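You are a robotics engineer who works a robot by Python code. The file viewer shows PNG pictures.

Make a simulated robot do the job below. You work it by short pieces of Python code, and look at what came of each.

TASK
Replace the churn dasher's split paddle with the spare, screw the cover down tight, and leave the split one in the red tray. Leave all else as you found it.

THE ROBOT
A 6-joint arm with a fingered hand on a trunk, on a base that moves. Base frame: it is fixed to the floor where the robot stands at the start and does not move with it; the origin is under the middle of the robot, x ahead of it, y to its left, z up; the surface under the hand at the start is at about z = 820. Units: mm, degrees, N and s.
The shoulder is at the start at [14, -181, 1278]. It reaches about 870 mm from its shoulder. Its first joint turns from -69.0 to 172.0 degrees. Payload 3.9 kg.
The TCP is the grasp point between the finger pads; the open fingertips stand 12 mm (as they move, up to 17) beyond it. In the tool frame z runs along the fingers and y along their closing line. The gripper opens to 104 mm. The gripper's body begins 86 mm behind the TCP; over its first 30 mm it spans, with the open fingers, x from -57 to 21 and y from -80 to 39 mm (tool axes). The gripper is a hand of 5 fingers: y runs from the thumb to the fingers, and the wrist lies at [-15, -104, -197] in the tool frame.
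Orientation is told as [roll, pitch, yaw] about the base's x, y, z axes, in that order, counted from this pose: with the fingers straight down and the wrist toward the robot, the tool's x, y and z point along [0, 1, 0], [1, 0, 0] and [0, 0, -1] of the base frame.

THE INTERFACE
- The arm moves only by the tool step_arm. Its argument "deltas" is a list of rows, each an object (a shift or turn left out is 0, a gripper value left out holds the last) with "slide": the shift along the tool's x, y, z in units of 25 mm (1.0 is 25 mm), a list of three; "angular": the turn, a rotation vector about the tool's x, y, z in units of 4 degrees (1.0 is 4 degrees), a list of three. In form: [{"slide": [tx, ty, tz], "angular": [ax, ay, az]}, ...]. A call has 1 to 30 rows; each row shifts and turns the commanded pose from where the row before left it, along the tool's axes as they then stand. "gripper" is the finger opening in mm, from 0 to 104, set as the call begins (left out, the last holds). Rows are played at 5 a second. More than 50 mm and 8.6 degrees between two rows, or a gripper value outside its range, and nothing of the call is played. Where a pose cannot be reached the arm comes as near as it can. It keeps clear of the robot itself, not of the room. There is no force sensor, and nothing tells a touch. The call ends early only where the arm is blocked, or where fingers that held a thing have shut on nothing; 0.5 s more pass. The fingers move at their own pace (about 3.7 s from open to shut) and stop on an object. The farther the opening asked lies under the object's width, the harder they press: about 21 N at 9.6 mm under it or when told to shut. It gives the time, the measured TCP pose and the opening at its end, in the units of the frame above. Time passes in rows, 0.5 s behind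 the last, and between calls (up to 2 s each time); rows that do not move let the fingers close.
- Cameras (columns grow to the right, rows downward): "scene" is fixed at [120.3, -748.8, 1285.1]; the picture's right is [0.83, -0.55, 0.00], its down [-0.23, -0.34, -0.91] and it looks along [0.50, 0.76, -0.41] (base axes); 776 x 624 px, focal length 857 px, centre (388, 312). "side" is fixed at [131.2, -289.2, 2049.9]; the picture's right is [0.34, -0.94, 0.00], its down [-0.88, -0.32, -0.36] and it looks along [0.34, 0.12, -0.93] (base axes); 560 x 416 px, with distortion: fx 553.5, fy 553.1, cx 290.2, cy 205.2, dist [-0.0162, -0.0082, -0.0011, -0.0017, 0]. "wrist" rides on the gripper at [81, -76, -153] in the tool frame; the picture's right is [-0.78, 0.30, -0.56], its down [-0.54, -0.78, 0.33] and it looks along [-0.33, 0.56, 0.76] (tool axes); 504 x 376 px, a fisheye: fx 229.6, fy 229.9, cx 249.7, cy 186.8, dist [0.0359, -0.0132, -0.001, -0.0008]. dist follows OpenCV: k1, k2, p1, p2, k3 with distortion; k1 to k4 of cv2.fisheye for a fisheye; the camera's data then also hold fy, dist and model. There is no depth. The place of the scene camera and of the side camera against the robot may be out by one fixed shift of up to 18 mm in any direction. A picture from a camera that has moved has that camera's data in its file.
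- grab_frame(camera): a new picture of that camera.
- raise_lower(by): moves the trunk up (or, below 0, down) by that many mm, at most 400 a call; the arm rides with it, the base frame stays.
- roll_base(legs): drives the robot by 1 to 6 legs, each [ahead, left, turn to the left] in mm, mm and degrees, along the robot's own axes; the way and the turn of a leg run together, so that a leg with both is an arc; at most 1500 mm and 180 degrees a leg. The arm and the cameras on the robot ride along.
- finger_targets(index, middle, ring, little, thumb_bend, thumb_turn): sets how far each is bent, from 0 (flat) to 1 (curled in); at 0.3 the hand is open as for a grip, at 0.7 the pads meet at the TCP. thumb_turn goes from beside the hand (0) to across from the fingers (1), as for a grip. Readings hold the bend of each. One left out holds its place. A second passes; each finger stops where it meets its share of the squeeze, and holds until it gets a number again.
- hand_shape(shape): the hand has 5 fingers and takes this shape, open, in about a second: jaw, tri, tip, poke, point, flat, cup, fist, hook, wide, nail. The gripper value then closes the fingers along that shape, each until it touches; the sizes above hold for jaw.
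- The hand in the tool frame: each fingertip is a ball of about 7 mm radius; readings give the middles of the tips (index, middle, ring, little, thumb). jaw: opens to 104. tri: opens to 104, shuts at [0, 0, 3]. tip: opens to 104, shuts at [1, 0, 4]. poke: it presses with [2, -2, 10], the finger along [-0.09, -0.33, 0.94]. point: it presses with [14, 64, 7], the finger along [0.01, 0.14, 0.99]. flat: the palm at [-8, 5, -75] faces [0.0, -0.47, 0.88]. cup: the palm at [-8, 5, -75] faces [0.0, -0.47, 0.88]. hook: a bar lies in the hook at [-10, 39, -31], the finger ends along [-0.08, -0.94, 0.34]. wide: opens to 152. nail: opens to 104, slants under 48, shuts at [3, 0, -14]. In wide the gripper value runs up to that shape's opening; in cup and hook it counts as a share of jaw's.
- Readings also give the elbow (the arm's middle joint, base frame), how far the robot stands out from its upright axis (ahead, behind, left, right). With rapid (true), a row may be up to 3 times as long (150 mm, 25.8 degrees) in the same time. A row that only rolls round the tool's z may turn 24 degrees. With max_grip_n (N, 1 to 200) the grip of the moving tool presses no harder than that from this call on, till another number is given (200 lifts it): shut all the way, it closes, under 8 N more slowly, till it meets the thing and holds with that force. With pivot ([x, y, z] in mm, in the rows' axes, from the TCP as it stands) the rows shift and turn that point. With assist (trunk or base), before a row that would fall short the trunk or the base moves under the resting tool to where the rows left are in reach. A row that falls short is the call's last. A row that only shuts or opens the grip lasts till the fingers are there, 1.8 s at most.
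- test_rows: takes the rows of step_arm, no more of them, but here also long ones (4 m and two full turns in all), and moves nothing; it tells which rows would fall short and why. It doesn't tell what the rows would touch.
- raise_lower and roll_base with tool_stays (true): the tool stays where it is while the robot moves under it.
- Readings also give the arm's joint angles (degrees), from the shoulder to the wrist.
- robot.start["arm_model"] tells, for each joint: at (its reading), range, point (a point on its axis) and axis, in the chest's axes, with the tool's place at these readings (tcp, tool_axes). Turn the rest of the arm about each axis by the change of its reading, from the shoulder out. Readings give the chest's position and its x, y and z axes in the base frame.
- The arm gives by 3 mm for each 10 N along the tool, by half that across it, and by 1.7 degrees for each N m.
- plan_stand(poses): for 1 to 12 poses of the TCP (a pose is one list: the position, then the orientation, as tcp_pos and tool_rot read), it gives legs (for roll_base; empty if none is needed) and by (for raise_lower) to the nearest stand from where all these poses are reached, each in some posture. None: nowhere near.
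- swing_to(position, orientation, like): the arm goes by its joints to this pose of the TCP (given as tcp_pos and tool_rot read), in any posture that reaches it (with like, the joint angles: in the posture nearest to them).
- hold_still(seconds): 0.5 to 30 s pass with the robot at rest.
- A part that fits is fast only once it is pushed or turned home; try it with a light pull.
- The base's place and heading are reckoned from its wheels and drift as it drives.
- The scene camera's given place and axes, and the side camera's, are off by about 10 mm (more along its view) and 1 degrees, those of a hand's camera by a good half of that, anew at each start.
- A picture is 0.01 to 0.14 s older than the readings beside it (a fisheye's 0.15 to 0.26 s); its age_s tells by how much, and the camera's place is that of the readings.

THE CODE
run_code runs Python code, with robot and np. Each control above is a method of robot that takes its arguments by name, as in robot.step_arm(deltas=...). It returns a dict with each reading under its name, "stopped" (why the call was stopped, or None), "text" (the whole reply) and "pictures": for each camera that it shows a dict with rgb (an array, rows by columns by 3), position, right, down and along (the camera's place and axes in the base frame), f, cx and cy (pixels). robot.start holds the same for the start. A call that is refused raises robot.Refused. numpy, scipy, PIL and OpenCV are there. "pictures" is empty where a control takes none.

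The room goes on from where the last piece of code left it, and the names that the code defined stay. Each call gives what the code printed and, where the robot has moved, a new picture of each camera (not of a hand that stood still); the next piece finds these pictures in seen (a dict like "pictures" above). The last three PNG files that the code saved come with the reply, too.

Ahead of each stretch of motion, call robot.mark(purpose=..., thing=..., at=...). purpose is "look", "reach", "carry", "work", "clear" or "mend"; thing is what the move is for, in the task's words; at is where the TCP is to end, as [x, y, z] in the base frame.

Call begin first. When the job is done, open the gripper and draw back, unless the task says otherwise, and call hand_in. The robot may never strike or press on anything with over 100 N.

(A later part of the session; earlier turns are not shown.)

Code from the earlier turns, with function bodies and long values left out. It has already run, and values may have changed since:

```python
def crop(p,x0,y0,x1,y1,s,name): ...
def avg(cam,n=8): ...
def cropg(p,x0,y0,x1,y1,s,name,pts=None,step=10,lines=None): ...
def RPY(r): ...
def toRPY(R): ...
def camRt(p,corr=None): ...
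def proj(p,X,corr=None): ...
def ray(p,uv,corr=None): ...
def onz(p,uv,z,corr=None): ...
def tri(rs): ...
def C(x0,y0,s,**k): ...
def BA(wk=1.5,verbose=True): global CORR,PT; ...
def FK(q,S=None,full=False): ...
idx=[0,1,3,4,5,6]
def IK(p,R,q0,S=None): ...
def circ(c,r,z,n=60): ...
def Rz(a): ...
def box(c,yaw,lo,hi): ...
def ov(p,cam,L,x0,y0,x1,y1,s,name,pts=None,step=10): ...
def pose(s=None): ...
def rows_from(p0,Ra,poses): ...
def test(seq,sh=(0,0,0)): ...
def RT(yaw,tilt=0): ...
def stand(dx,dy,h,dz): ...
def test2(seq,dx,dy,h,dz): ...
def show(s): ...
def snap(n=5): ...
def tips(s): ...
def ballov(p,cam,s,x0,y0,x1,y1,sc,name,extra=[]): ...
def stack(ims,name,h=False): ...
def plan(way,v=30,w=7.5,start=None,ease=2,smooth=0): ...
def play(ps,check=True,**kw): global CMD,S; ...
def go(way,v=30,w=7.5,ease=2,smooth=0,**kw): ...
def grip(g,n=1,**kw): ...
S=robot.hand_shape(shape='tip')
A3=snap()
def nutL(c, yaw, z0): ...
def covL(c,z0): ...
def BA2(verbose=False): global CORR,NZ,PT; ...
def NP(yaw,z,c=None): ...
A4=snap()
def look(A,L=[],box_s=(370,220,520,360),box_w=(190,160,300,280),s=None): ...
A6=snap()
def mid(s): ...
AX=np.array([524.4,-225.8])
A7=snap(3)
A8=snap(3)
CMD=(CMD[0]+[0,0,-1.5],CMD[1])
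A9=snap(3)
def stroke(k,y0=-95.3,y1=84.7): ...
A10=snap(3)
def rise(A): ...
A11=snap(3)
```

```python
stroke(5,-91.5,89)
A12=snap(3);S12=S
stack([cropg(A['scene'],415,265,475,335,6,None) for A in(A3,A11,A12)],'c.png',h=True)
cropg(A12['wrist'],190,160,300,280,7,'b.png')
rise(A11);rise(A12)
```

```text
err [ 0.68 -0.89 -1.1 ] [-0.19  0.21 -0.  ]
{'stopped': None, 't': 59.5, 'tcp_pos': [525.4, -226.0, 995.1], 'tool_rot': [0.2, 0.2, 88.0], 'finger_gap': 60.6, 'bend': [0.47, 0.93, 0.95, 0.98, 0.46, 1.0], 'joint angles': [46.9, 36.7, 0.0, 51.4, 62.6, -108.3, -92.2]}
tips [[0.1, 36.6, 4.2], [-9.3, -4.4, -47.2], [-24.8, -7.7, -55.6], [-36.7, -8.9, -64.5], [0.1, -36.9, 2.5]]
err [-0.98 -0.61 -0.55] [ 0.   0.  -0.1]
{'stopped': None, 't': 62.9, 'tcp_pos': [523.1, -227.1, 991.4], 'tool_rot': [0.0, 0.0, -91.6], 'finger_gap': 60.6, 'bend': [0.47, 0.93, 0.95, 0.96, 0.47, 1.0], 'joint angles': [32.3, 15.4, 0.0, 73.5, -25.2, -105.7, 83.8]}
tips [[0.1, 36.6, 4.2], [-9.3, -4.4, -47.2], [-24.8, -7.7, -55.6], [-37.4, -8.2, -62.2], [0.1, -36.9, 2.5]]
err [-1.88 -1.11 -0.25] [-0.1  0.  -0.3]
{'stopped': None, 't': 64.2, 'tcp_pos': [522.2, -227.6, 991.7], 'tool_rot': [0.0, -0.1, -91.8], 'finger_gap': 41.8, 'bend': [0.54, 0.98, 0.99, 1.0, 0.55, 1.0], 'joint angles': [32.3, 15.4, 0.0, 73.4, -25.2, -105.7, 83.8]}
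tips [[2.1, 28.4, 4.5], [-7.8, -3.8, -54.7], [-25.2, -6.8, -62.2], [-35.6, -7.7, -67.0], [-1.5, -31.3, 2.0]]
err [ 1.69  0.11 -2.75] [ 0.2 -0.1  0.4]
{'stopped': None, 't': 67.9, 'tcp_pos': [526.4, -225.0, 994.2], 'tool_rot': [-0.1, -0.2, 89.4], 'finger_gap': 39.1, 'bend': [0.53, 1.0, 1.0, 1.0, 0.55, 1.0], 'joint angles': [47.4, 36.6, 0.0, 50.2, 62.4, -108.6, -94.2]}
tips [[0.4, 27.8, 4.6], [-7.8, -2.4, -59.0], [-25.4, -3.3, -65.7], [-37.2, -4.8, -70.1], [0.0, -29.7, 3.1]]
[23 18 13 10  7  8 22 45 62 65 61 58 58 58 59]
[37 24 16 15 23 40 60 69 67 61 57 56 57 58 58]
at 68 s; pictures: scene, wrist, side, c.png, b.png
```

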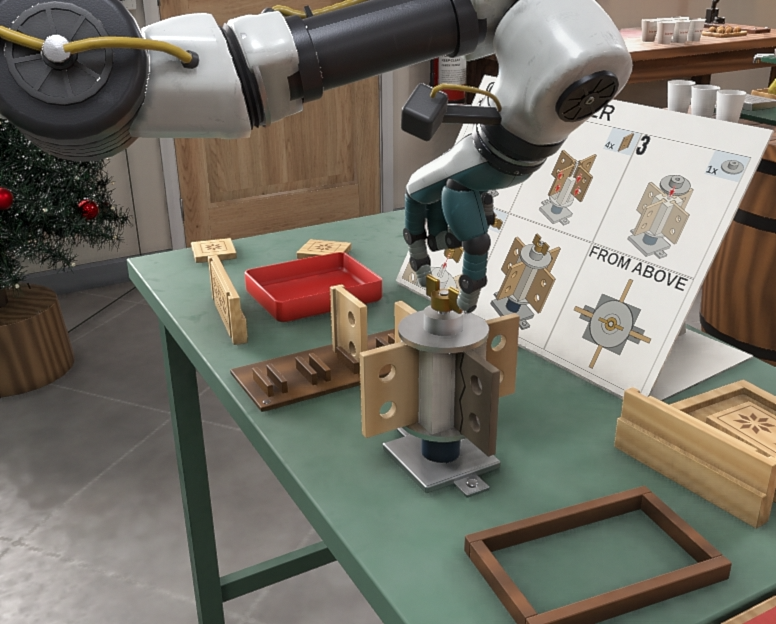

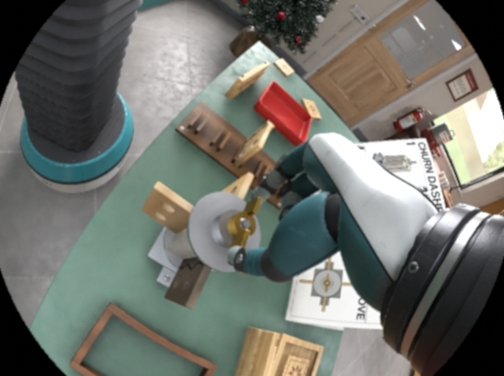

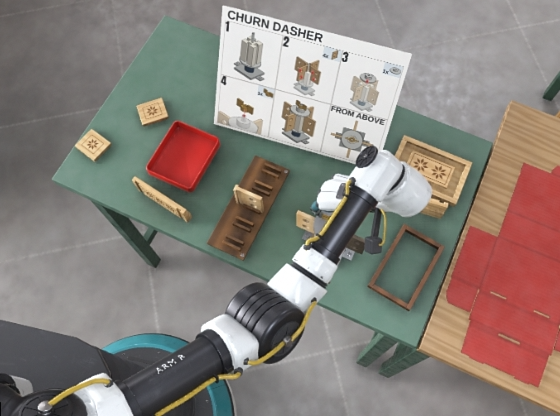

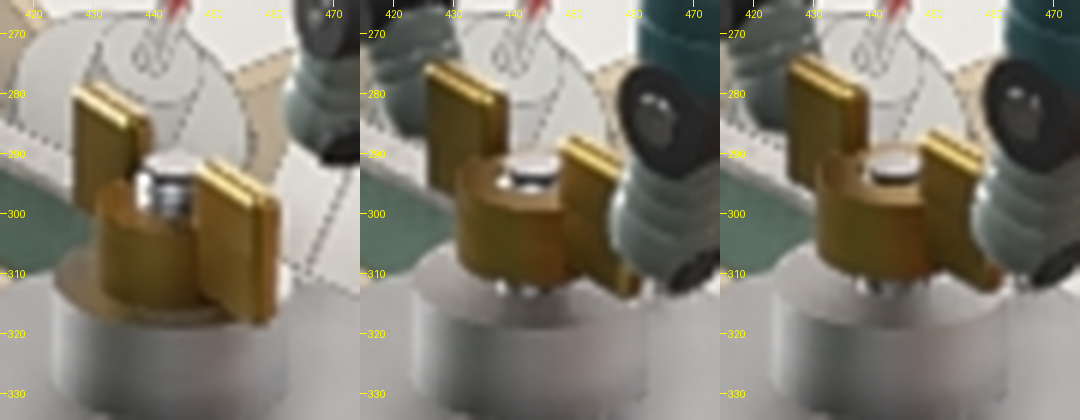

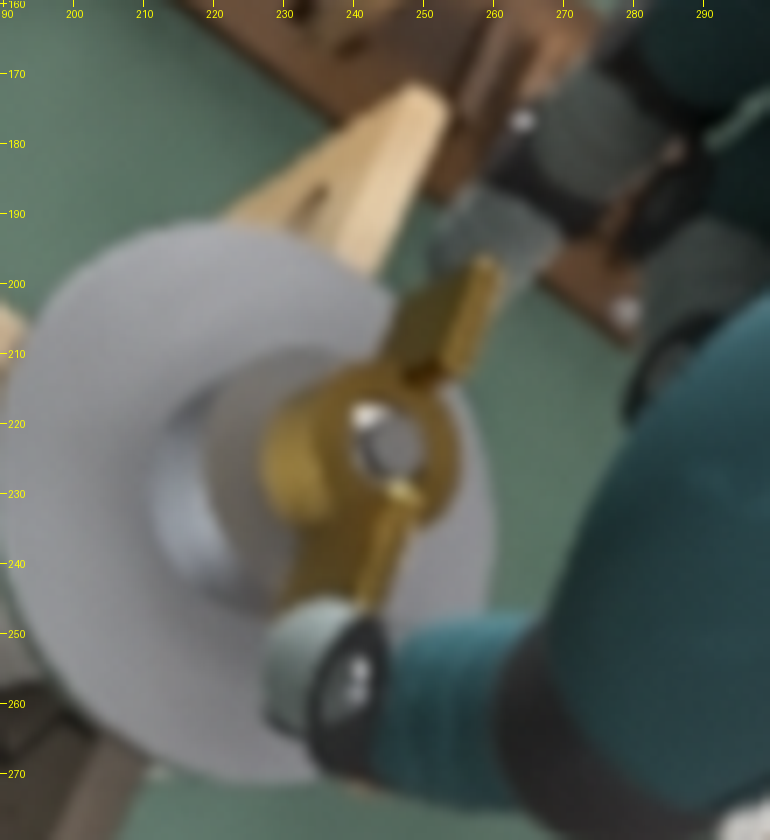

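```python
for A in(A3,A6,A8,A9,A10,A11,A12):
    im=A['scene']['rgb'].astype(float)
    c=im[304:318,434:437].mean(1);w=im[284:298,450:453].mean(1)
    print(np.round(c[:,2]).astype(int),np.round(w[:,0]-w[:,2]).astype(int))
stack([cropg(A['scene'],420,268,460,322,9,None) for A in(A10,A11,A12)],'c.png',h=True)
print(proj(A12['scene'],np.array([[*AX,975],[*AX,985]]),CORR['scene']))
```

```text
[26 26 24 24 25 25 24 23 22 19 20 32 45 48] [ 8  8  8  8  9 10 17 32 54 72 80 81 80 79]
[26 23 23 24 24 24 25 25 23 23 31 42 42 45] [ 7  8  8  9  9 13 25 45 60 67 70 74 78 81]
[27 27 28 28 28 30 27 26 27 33 39 37 29 29] [ 7  7  7  8 11 21 38 56 62 61 66 74 81 84]
[23 23 23 24 23 23 23 25 34 48 56 57 53 52] [ 8  7  8 11 20 41 63 77 82 81 79 76 73 72]
[25 26 26 27 26 27 29 44 82 93 91 88 85 81] [ 7  8 10 22 43 70 89 95 87 77 70 66 64 61]
[ 24  24  25  26  26  27  40  84 122 118 113 110 107 104] [ 7  9 19 40 67 89 97 90 80 74 71 67 64 61]
[ 24  24  25  27  28  42  95 144 141 135 129 124 118 115] [ 9 16 35 62 86 94 87 74 65 61 60 59 57 55]
[[442.54 307.19]
 [442.79 296.37]]
at 68 s; pictures: c.png
```

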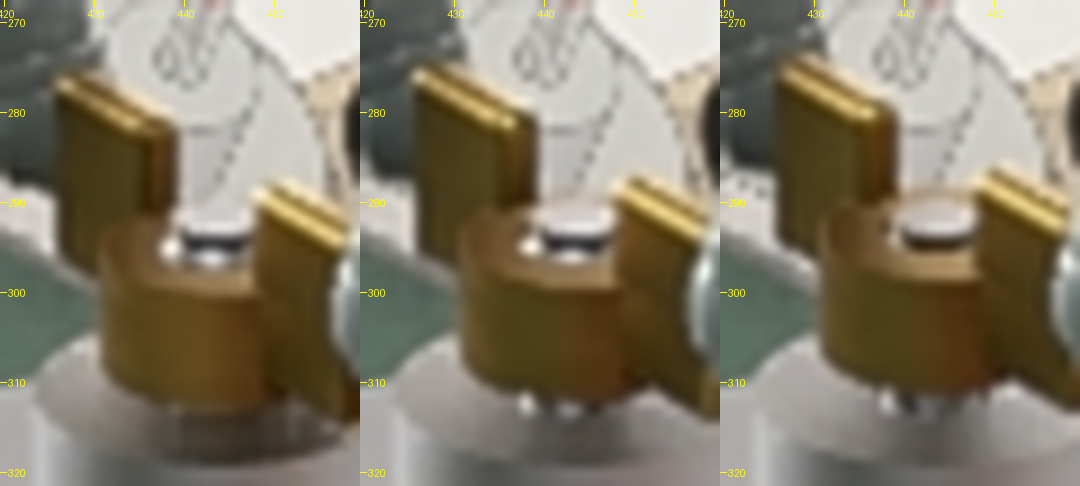

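```python
go([(CMD[0]+[0.8,0,3],CMD[1])],v=3,ease=1)
A13=snap(3);S13=S
def low(A):
    im=A['scene']['rgb'].astype(float);print(np.round(im[296:318,434:437].mean(1)[:,2]).astype(int))
low(A12);low(A13)
stack([cropg(A['scene'],420,262,460,322,9,None) for A in(A11,A12,A13)],'c.png',h=True)
```

```text
err [ 0.59  0.11 -6.05] [ 0.3 -0.   0.4]
{'stopped': None, 't': 68.7, 'tcp_pos': [526.1, -225.0, 993.9], 'tool_rot': [0.0, -0.3, 89.4], 'finger_gap': 39.3, 'bend': [0.53, 1.0, 1.0, 1.0, 0.55, 1.0], 'joint angles': [47.4, 36.6, 0.0, 50.5, 62.6, -108.8, -93.9]}
tips [[0.7, 27.5, 4.5], [-7.8, -2.4, -59.0], [-25.4, -3.3, -65.7], [-37.2, -4.8, -70.1], [-0.2, -30.9, 2.9]]
[ 39  34  26  25  26  25  25  24  24  24  25  27  28  42  95 144 141 135 129 124 118 115]
[ 45  39  26  25  25  24  24  25  24  24  24  25  27  42  97 146 143 137 133 127 122 119]
at 69 s; pictures: scene, wrist, side, c.png
```

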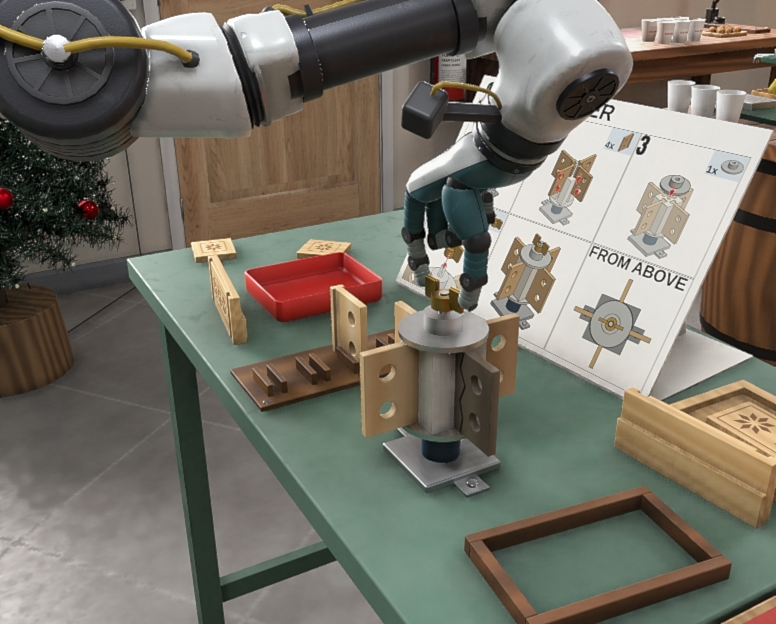

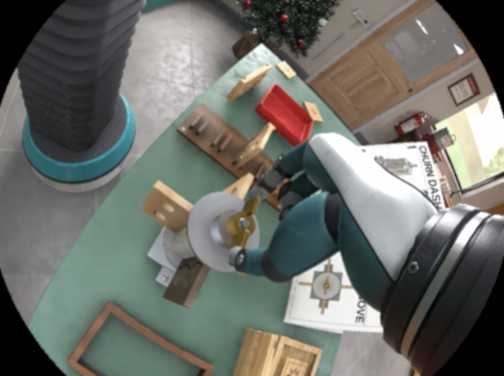

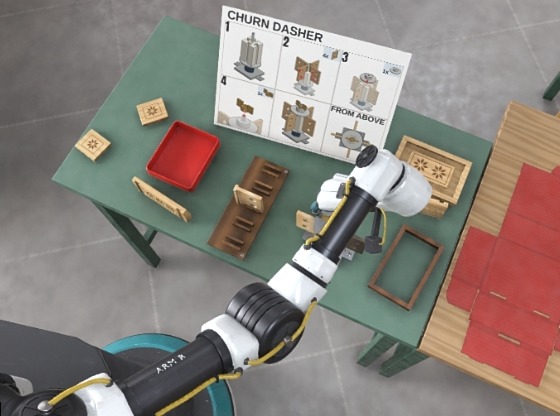

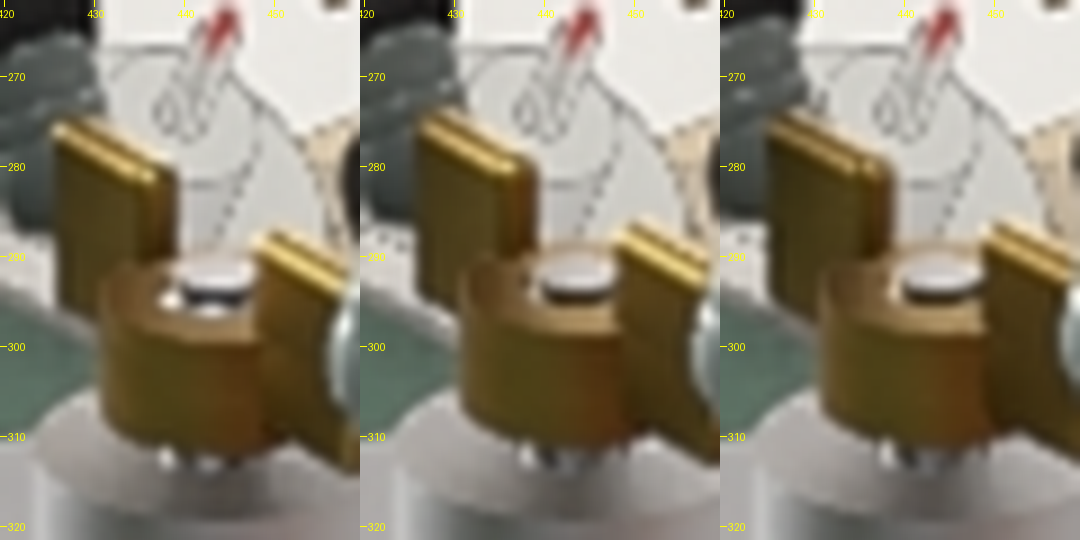

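```python
ITIP=np.array([-0.2,36.2,3.8])
def FP(ang,r,ztip,yaw):
    R=RT(yaw);a=np.radians(ang)
    return (np.array([AX[0]+r*np.cos(a),AX[1]+r*np.sin(a),ztip])-R@ITIP,R)
grip(58)
ps=plan([NP(40,998),NP(-5,997.5)],w=16)
ps+=[FP(a,r,993.8,-5) for a,r in[(-3,32),(3,27),(16,22.5),(38,20)]]
ang=38
while ang<62+720-1:
    ang+=24;ps.append(FP(ang,20,993.8+1.6*(ang-62)/360,-5))
print(len(ps),ang)
play(ps[:len(ps)-30]);play(ps[len(ps)-30:])
A14=snap(3);S14=S
low(A13);low(A14)
look(A14)
```

```text
err [ 0.29 -0.59 -0.05] [ 0.1 -0.1  0.2]
{'stopped': None, 't': 70.1, 'tcp_pos': [525.8, -225.7, 999.9], 'tool_rot': [-0.1, -0.1, 89.2], 'finger_gap': 62.1, 'bend': [0.47, 0.93, 0.96, 0.97, 0.46, 1.0], 'joint angles': [47.9, 36.7, 0.0, 50.4, 62.3, -109.0, -93.6]}
tips [[0.6, 35.9, 5.2], [-8.1, -4.1, -47.9], [-24.7, -5.7, -57.2], [-37.1, -8.2, -62.2], [-0.5, -38.0, 2.7]]
43 782
err [-1.54 -0.21 -3.1 ] [ 0.2  -0.02 -0.  ]
{'stopped': None, 't': 74.0, 'tcp_pos': [496.2, -205.0, 994.5], 'tool_rot': [0.2, 0.0, -5.0], 'finger_gap': 58.5, 'bend': [0.47, 0.93, 0.95, 0.96, 0.46, 1.0], 'joint angles': [4.5, 42.2, 0.0, 107.8, 29.1, -73.7, 24.9]}
tips [[-0.2, 35.9, 4.0], [-7.7, -3.1, -47.6], [-24.8, -6.8, -55.3], [-37.1, -8.2, -62.2], [-0.5, -38.0, 2.7]]
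err [ 0.76 -1.61 -1.5 ] [ 0.2  -0.02 -0.  ]
{'stopped': None, 't': 80.7, 'tcp_pos': [498.5, -206.4, 999.3], 'tool_rot': [0.2, 0.0, -5.0], 'finger_gap': 60.3, 'bend': [0.47, 0.93, 0.95, 0.96, 0.46, 1.0], 'joint angles': [5.1, 42.4, 0.0, 108.0, 29.3, -74.4, 25.0]}
tips [[-0.2, 35.9, 4.0], [-7.7, -3.1, -47.6], [-24.8, -6.8, -55.3], [-37.1, -8.2, -62.2], [-0.5, -38.0, 2.7]]
[ 45  39  26  25  25  24  24  25  24  24  24  25  27  42  97 146 143 137 133 127 122 119]
[ 20  19  20  19  20  20  21  21  21  21  23  28  75 156 178 173 169 165 161 156 153 153]
at 81 s; pictures: scene, wrist, side, a.png, b.png
```

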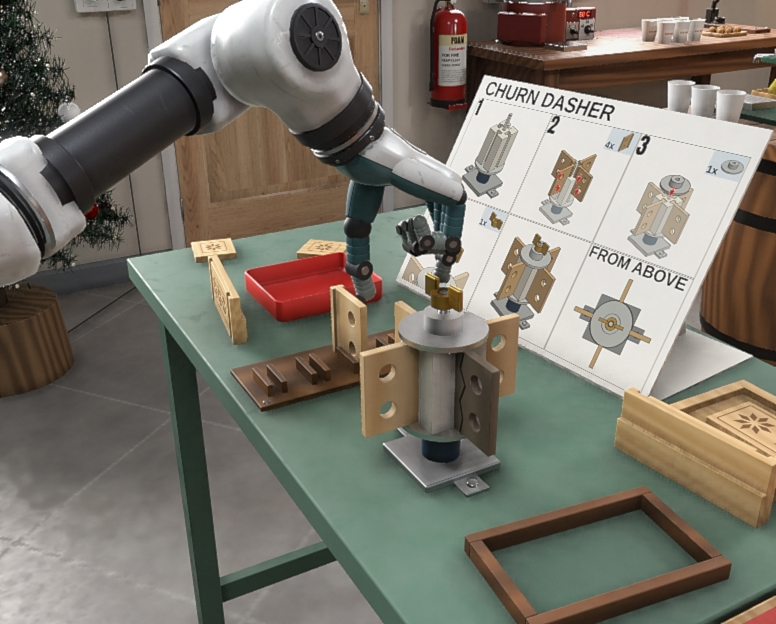

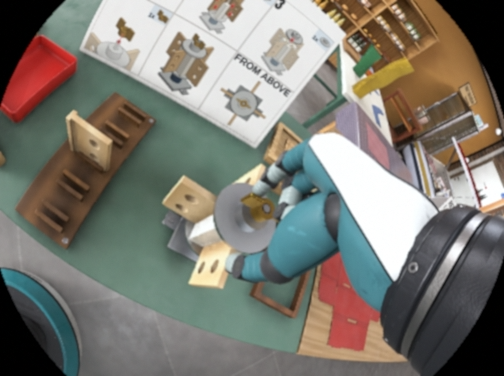

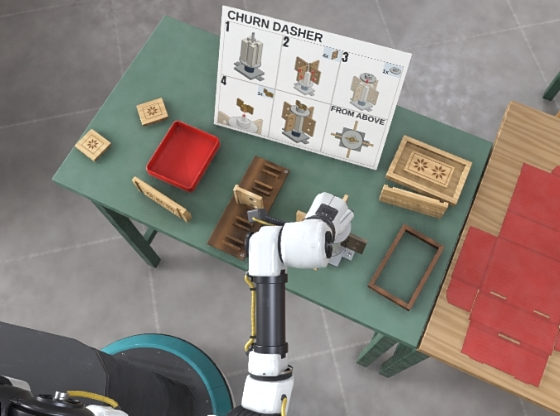

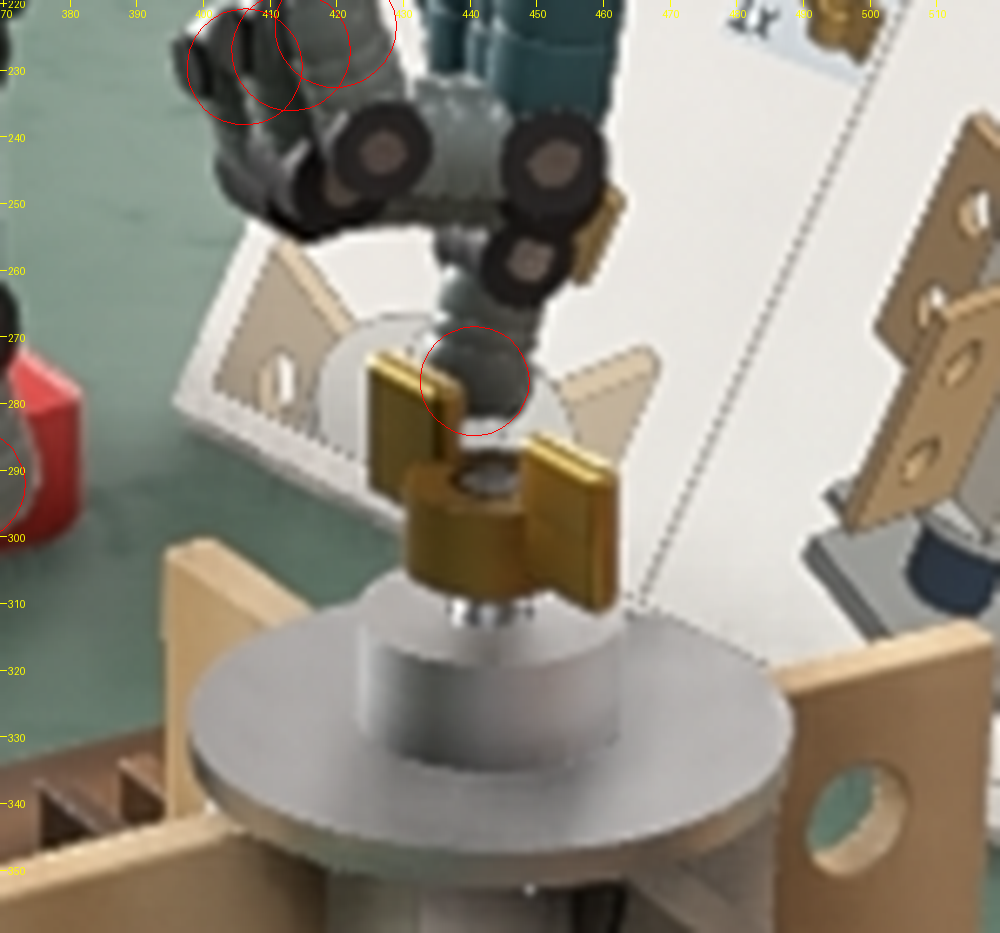

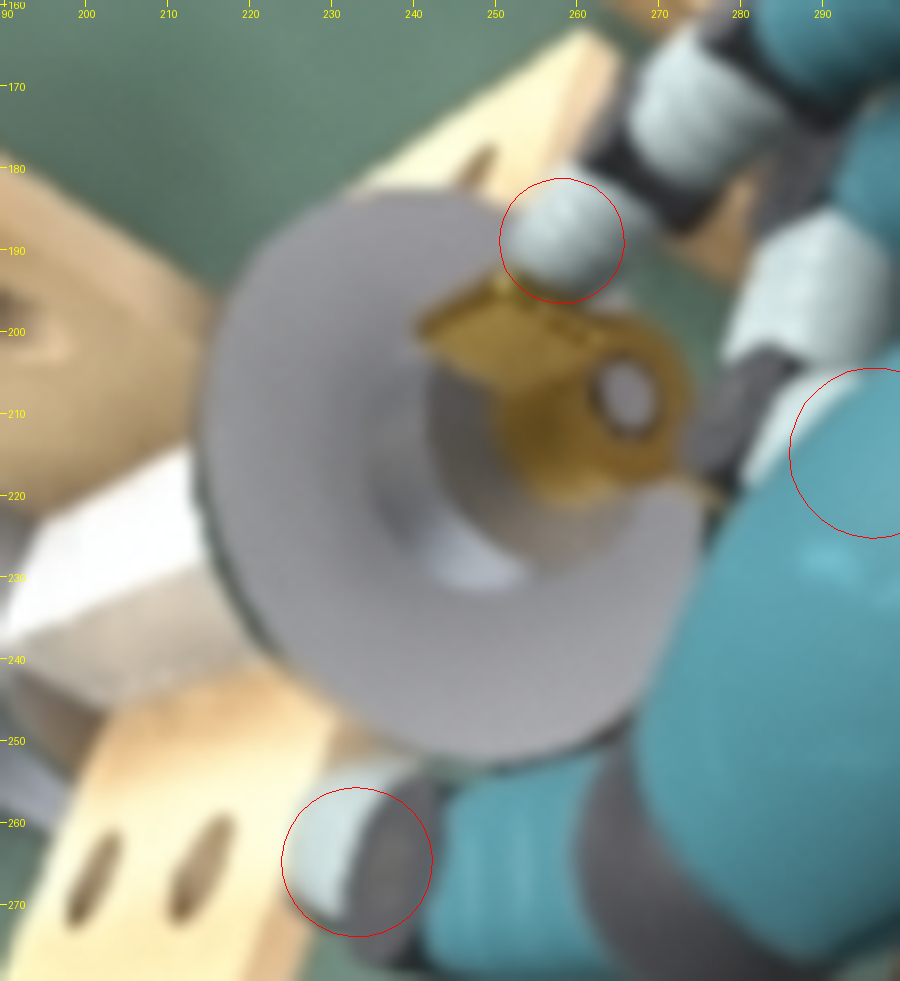

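```python
CMD=(CMD[0]+[0,-0.5,-1.0],CMD[1])
robot.mark(purpose='reach',thing='wing nut',at=[*AX,994])
go([FP(25,29,993,-8),NP(-20,995.5),NP(-92,994)],v=9,w=13)
A15=snap(3);S15=S
def nutL(c,yaw,z0): return [circ(c,10,z0),circ(c,10,z0+13)]+box(c,yaw,(8.5,-2.3,z0+3),(22.7,2.3,z0+23))+box(c,yaw,(-22.7,-2.3,z0+3),(-8.5,2.3,z0+23))
look(A15,nutL(AX,88,977))
for p in([520,-405,838],[505,-402,838],[460,-125,838]): print(IK(np.array(p),RT(-12),[26,30,0,90,0,-70,0],S))
```

```text
Traceback (most recent call last):
  File "code33", line 4, in <module>
    go([FP(25,29,993,-8),NP(-20,995.5),NP(-92,994)],v=9,w=13)
    ~~^^^^^^^^^^^^^^^^^^^^^^^^^^^^^^^^^^^^^^^^^^^^^^^^^^^^^^^
  File "code15", line 41, in go
    def go(way,v=30,w=7.5,ease=2,smooth=0,**kw): play(plan(way,v,w,ease=ease,smooth=smooth),**kw)
                                                 ~~~~^^^^^^^^^^^^^^^^^^^^^^^^^^^^^^^^^^^^^^^^^^^^
  File "code15", line 38, in play
    S=robot.step_arm(deltas=rows,**kw);CMD=part[-1]
Refused: row 6 steps farther than a row can; nothing moved
at 81 s; pictures: scene, wrist, side
```

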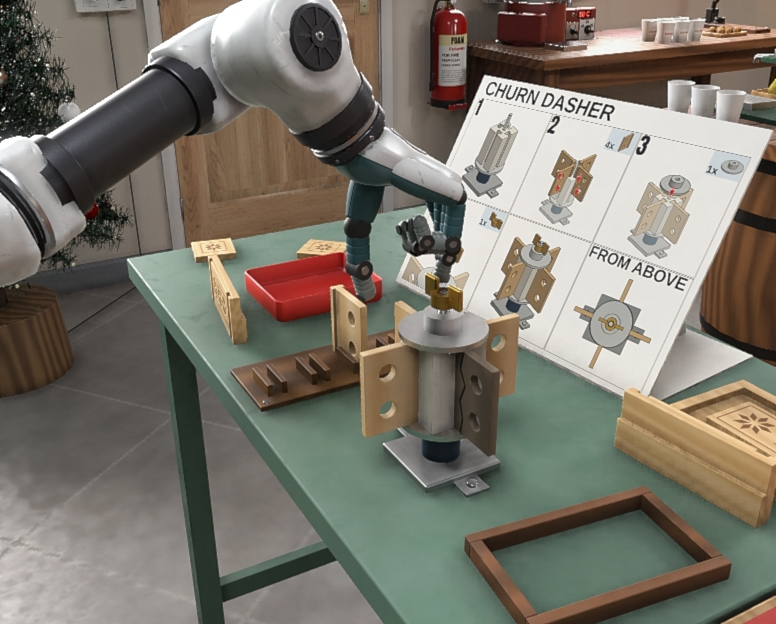

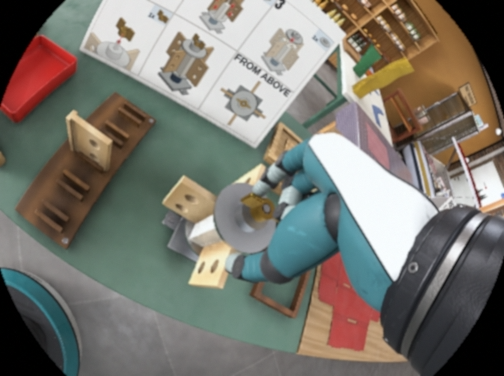

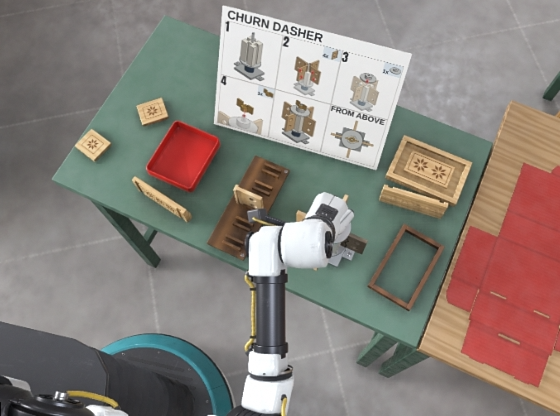

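```python
go([FP(25,29,993,-8),NP(-20,995.5),NP(-92,994)],v=9,w=8.4)
A15=snap(3);S15=S
def nutL(c,yaw,z0): return [circ(c,10,z0),circ(c,10,z0+13)]+box(c,yaw,(8.5,-2.3,z0+3),(22.7,2.3,z0+23))+box(c,yaw,(-22.7,-2.3,z0+3),(-8.5,2.3,z0+23))
look(A15,nutL(AX,88,977))
for p in([520,-405,838],[505,-402,838],[460,-125,838]): print(IK(np.array(p),RT(-12),[26,30,0,90,0,-70,0],S))
```

```text
err [ 0.82 -1.41 -0.2 ] [ 0.01  0.2  -0.2 ]
{'stopped': None, 't': 84.1, 'tcp_pos': [524.9, -227.9, 993.8], 'tool_rot': [-0.2, 0.0, -92.2], 'finger_gap': 60.3, 'bend': [0.47, 0.93, 0.95, 0.96, 0.46, 1.0], 'joint angles': [33.1, 15.4, 0.0, 72.6, -25.3, -105.9, 84.0]}
tips [[-0.2, 35.9, 4.0], [-7.7, -3.1, -47.6], [-24.8, -6.8, -55.3], [-37.1, -8.2, -62.2], [-0.5, -38.0, 2.7]]
(array([ 28.45,  40.35,   0.  ,  37.63,  47.36, -40.29, -18.54]), np.float64(4.132753841068299e-13))
(array([ 20.42,  41.92,   0.  ,  47.41,  47.23, -41.04, -11.84]), np.float64(3.089906190156934e-13))
(array([ -1.64,  14.98,   0.  ,  95.3 ,   0.47, -59.12,  24.69]), np.float64(4.574387309458191e-13))
at 84 s; pictures: scene, wrist, side, a.png, b.png
```

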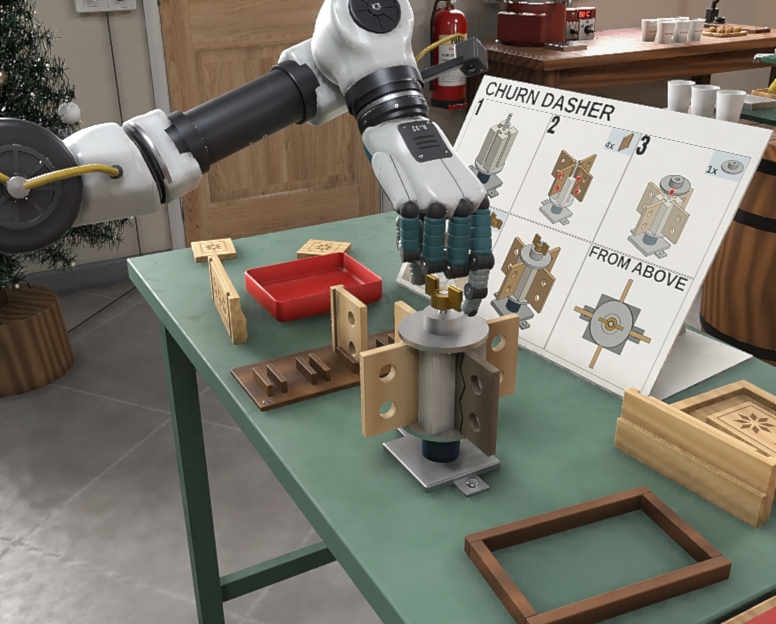

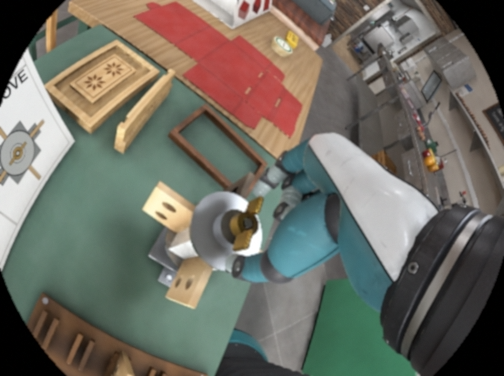

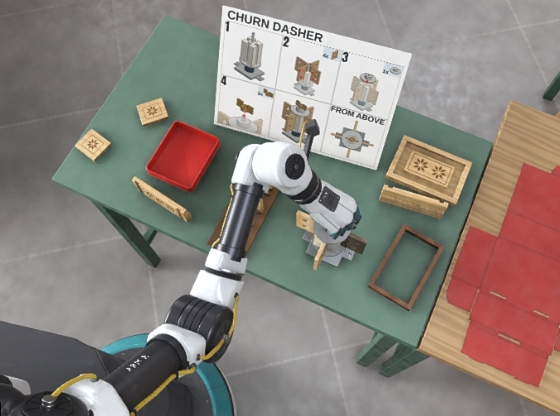

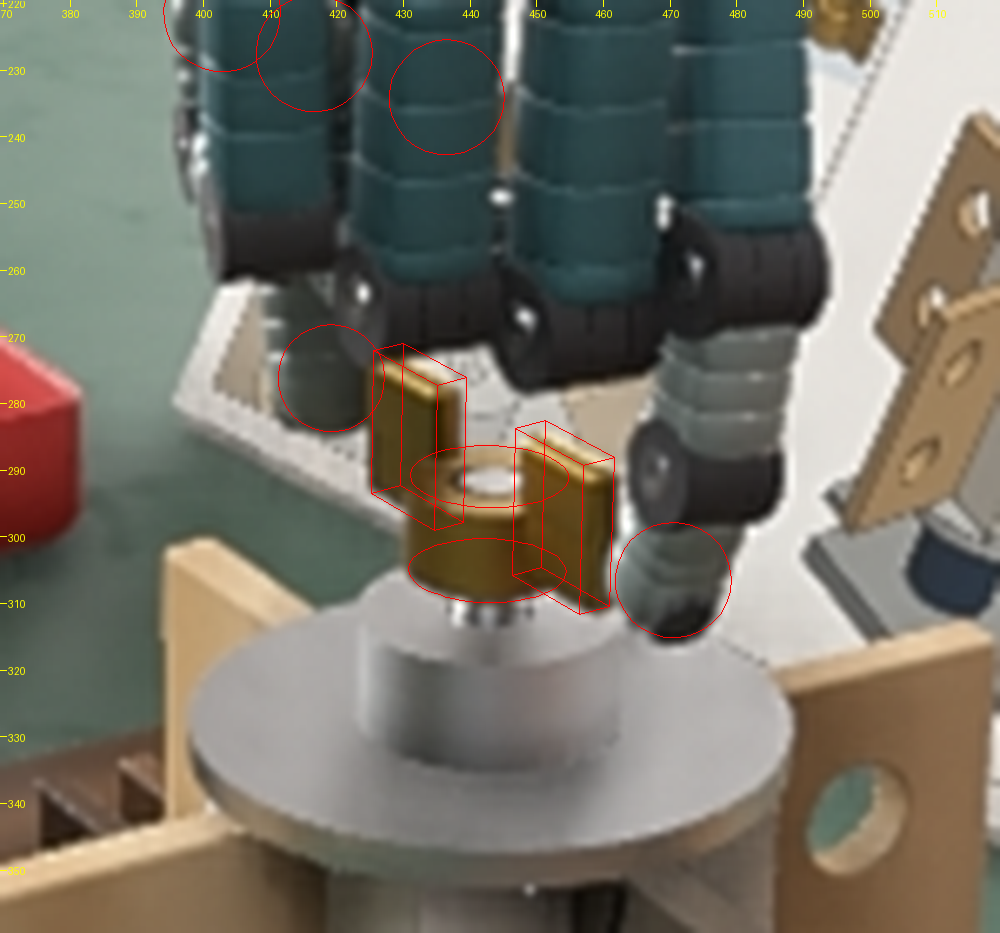

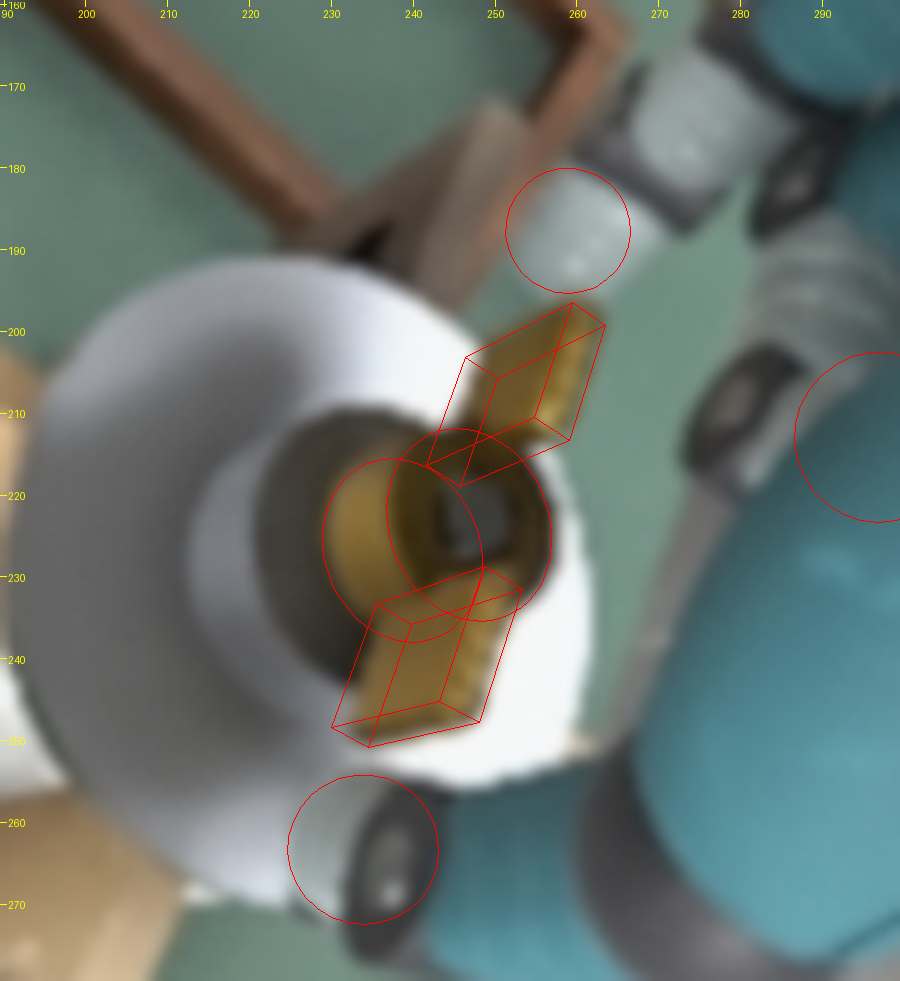

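```python
CMD=(CMD[0]+[0.7,-1.1,0],CMD[1])
play([NP(-90.7,994)],gripper=30)
A16=snap(3);S16=S
robot.mark(purpose='carry',thing='wing nut',at=[505,-402,839])
go([NP(-50,999)],w=10)
A17=snap(3);S17=S
low(A16);low(A17);look(A17,nutL(AX,130,982))
```

```text
err [2.11 0.3  0.  ] [0.  0.1 0. ]
{'stopped': None, 't': 84.8, 'tcp_pos': [526.2, -226.2, 994.0], 'tool_rot': [-0.1, 0.0, -90.7], 'finger_gap': 42.9, 'bend': [0.52, 0.94, 0.96, 0.97, 0.53, 1.0], 'joint angles': [32.6, 15.3, 0.0, 73.6, -25.2, -105.6, 82.8]}
tips [[-0.3, 29.0, 4.4], [-7.7, -3.1, -47.6], [-24.8, -6.8, -55.3], [-36.3, -7.3, -61.7], [-0.3, -31.3, 3.0]]
err [ 0.08  2.33 -0.8 ] [-0.4   0.32  0.3 ]
{'stopped': None, 't': 86.7, 'tcp_pos': [524.7, -224.2, 998.2], 'tool_rot': [-0.5, -0.1, -49.7], 'finger_gap': 41.1, 'bend': [0.53, 1.0, 1.0, 1.0, 0.55, 1.0], 'joint angles': [20.2, 23.1, 0.0, 93.1, -7.9, -91.6, 51.6]}
tips [[1.1, 29.8, 3.7], [-7.6, -2.1, -58.8], [-25.1, -5.7, -66.2], [-36.9, -4.3, -69.7], [0.1, -30.9, 3.0]]
[ 27  21  22  23  23  23  23  24  23  23  25  31  80 164 175 171 168 165 159 154 151 151]
[ 24  24  25  26  31  45  60  94 180 184 180 180 180 180 180 180 178 174 170 168 166 168]
at 87 s; pictures: scene, wrist, side, a.png, b.png
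```

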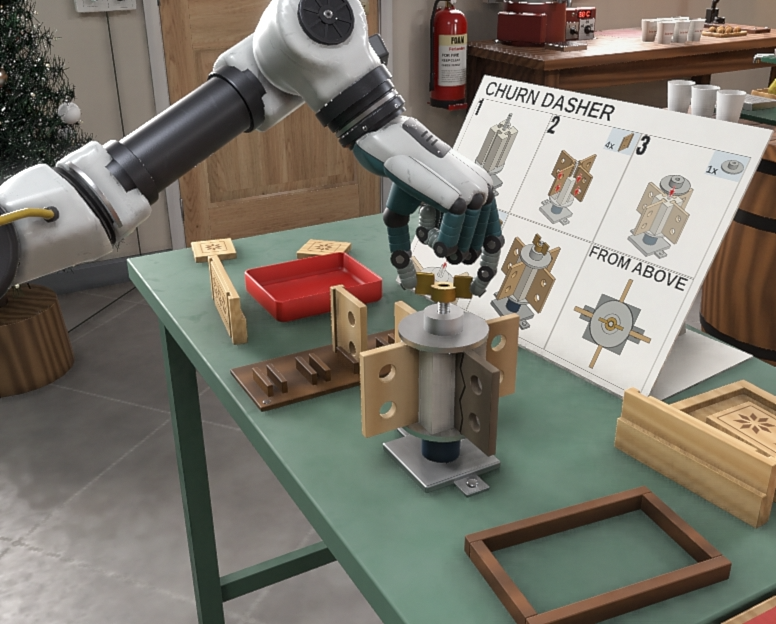

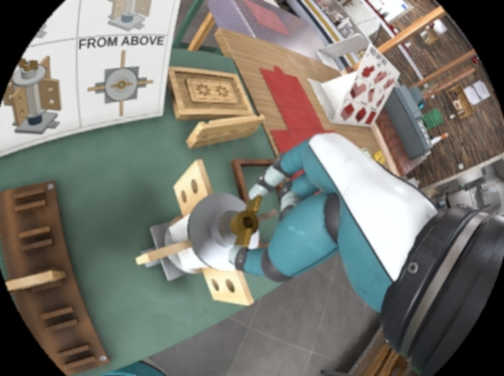

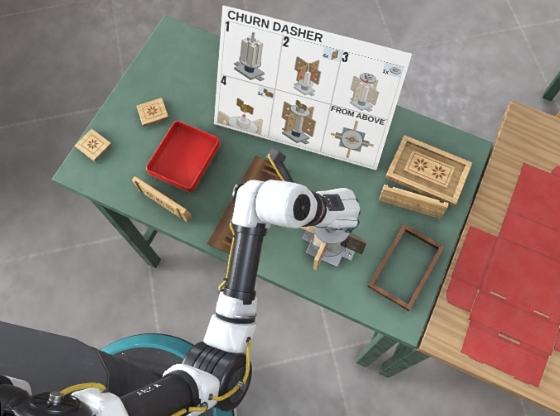

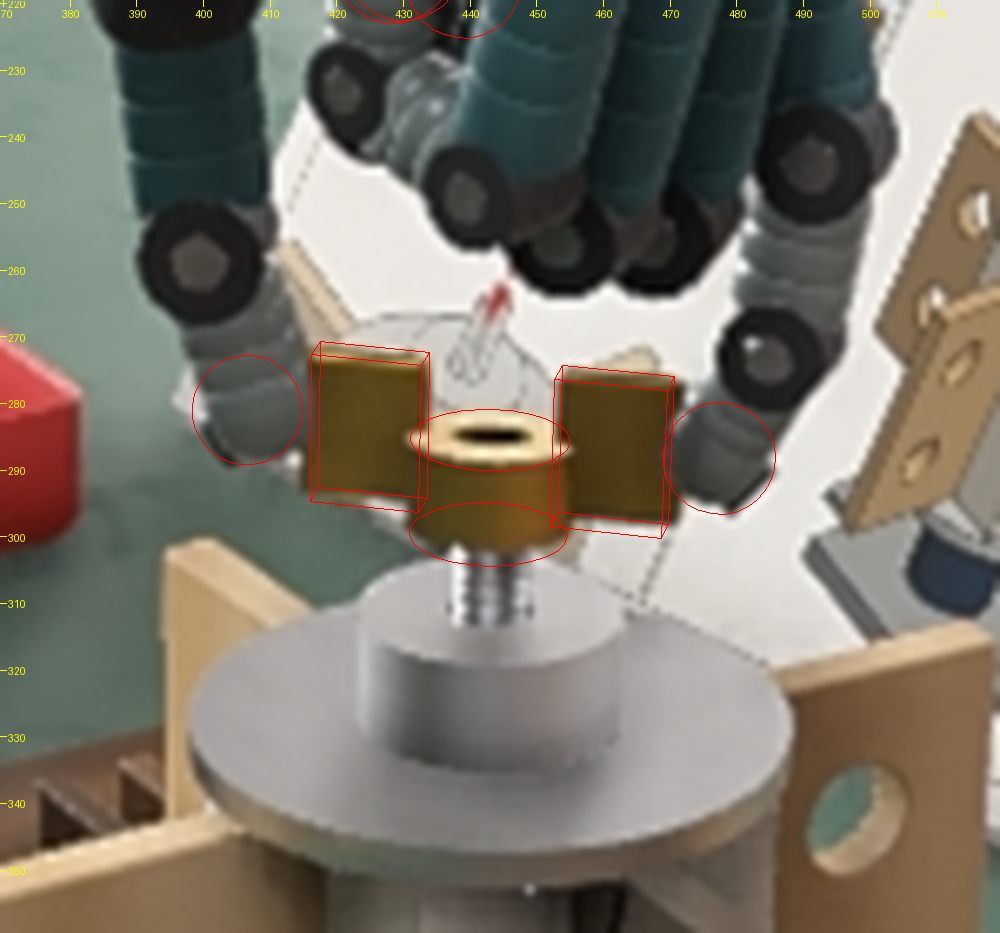

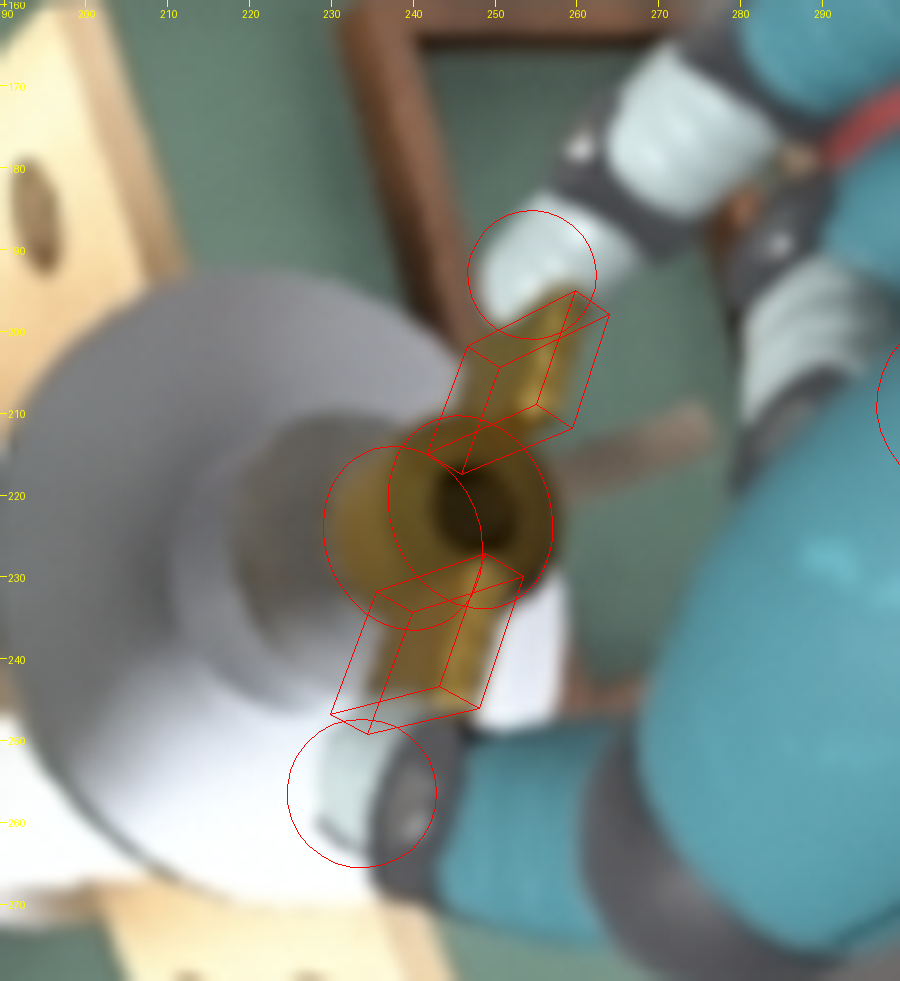

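```python
def iks(ps):
    q=S['joint angles'];o=[]
    for p,R in ps:
        q,e=IK(p,R,q,S);o.append(np.r_[q[idx],e])
    return np.array(o)
NUT=np.array([507,-402.])
c=AX+[-0.8,-1.2]
ps=plan([NP(-46,1003,c),NP(-42,1012,c)],v=4,ease=1)
ps+=plan([NP(-40,1025,c),NP(-28,1000,(516,-345)),NP(-14,905,NUT),NP(-12,846,NUT)],v=28,start=ps[-1],smooth=1.5)
print(iks(ps)[::2])
play(ps)
A18=snap(3);S18=S
look(A18,nutL(NUT,-12,829),box_s=(480,440,660,610))
```

```text
[[ 19.57  24.65  93.58  -5.36 -90.74  51.23   0.  ]
 [ 18.73  26.52  95.63  -1.87 -90.11  48.29   0.  ]
 [ 18.48  27.54  96.72   0.03 -90.01  46.74   0.  ]
 [ 17.26  32.24  97.69   6.04 -88.37  45.15   0.  ]
 [ 12.67  42.91  94.58  18.48 -78.65  42.91   0.  ]
 [  9.16  49.68  87.98  28.29 -67.15  36.47   0.  ]
 [  8.63  50.4   78.21  35.95 -56.31  23.16   0.  ]
 [ 12.57  47.58  65.25  43.5  -48.58   4.64   0.  ]
 [ 18.03  43.37  53.01  45.71 -43.43  -6.9    0.  ]]
err [-0.92  0.04 -0.5 ] [-0.22 -0.06  0.1 ]
{'stopped': None, 't': 91.6, 'tcp_pos': [506.7, -402.4, 845.5], 'tool_rot': [-0.2, -0.1, -11.9], 'finger_gap': 41.5, 'bend': [0.53, 1.0, 1.0, 1.0, 0.55, 1.0], 'joint angles': [17.6, 42.7, 0.0, 52.8, 45.1, -42.4, -7.3]}
tips [[1.1, 29.8, 3.7], [-7.6, -2.1, -58.8], [-25.0, -3.3, -66.0], [-36.9, -4.3, -69.7], [2.0, -30.3, 3.0]]
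at 92 s; pictures: scene, wrist, side, a.png, b.png
```

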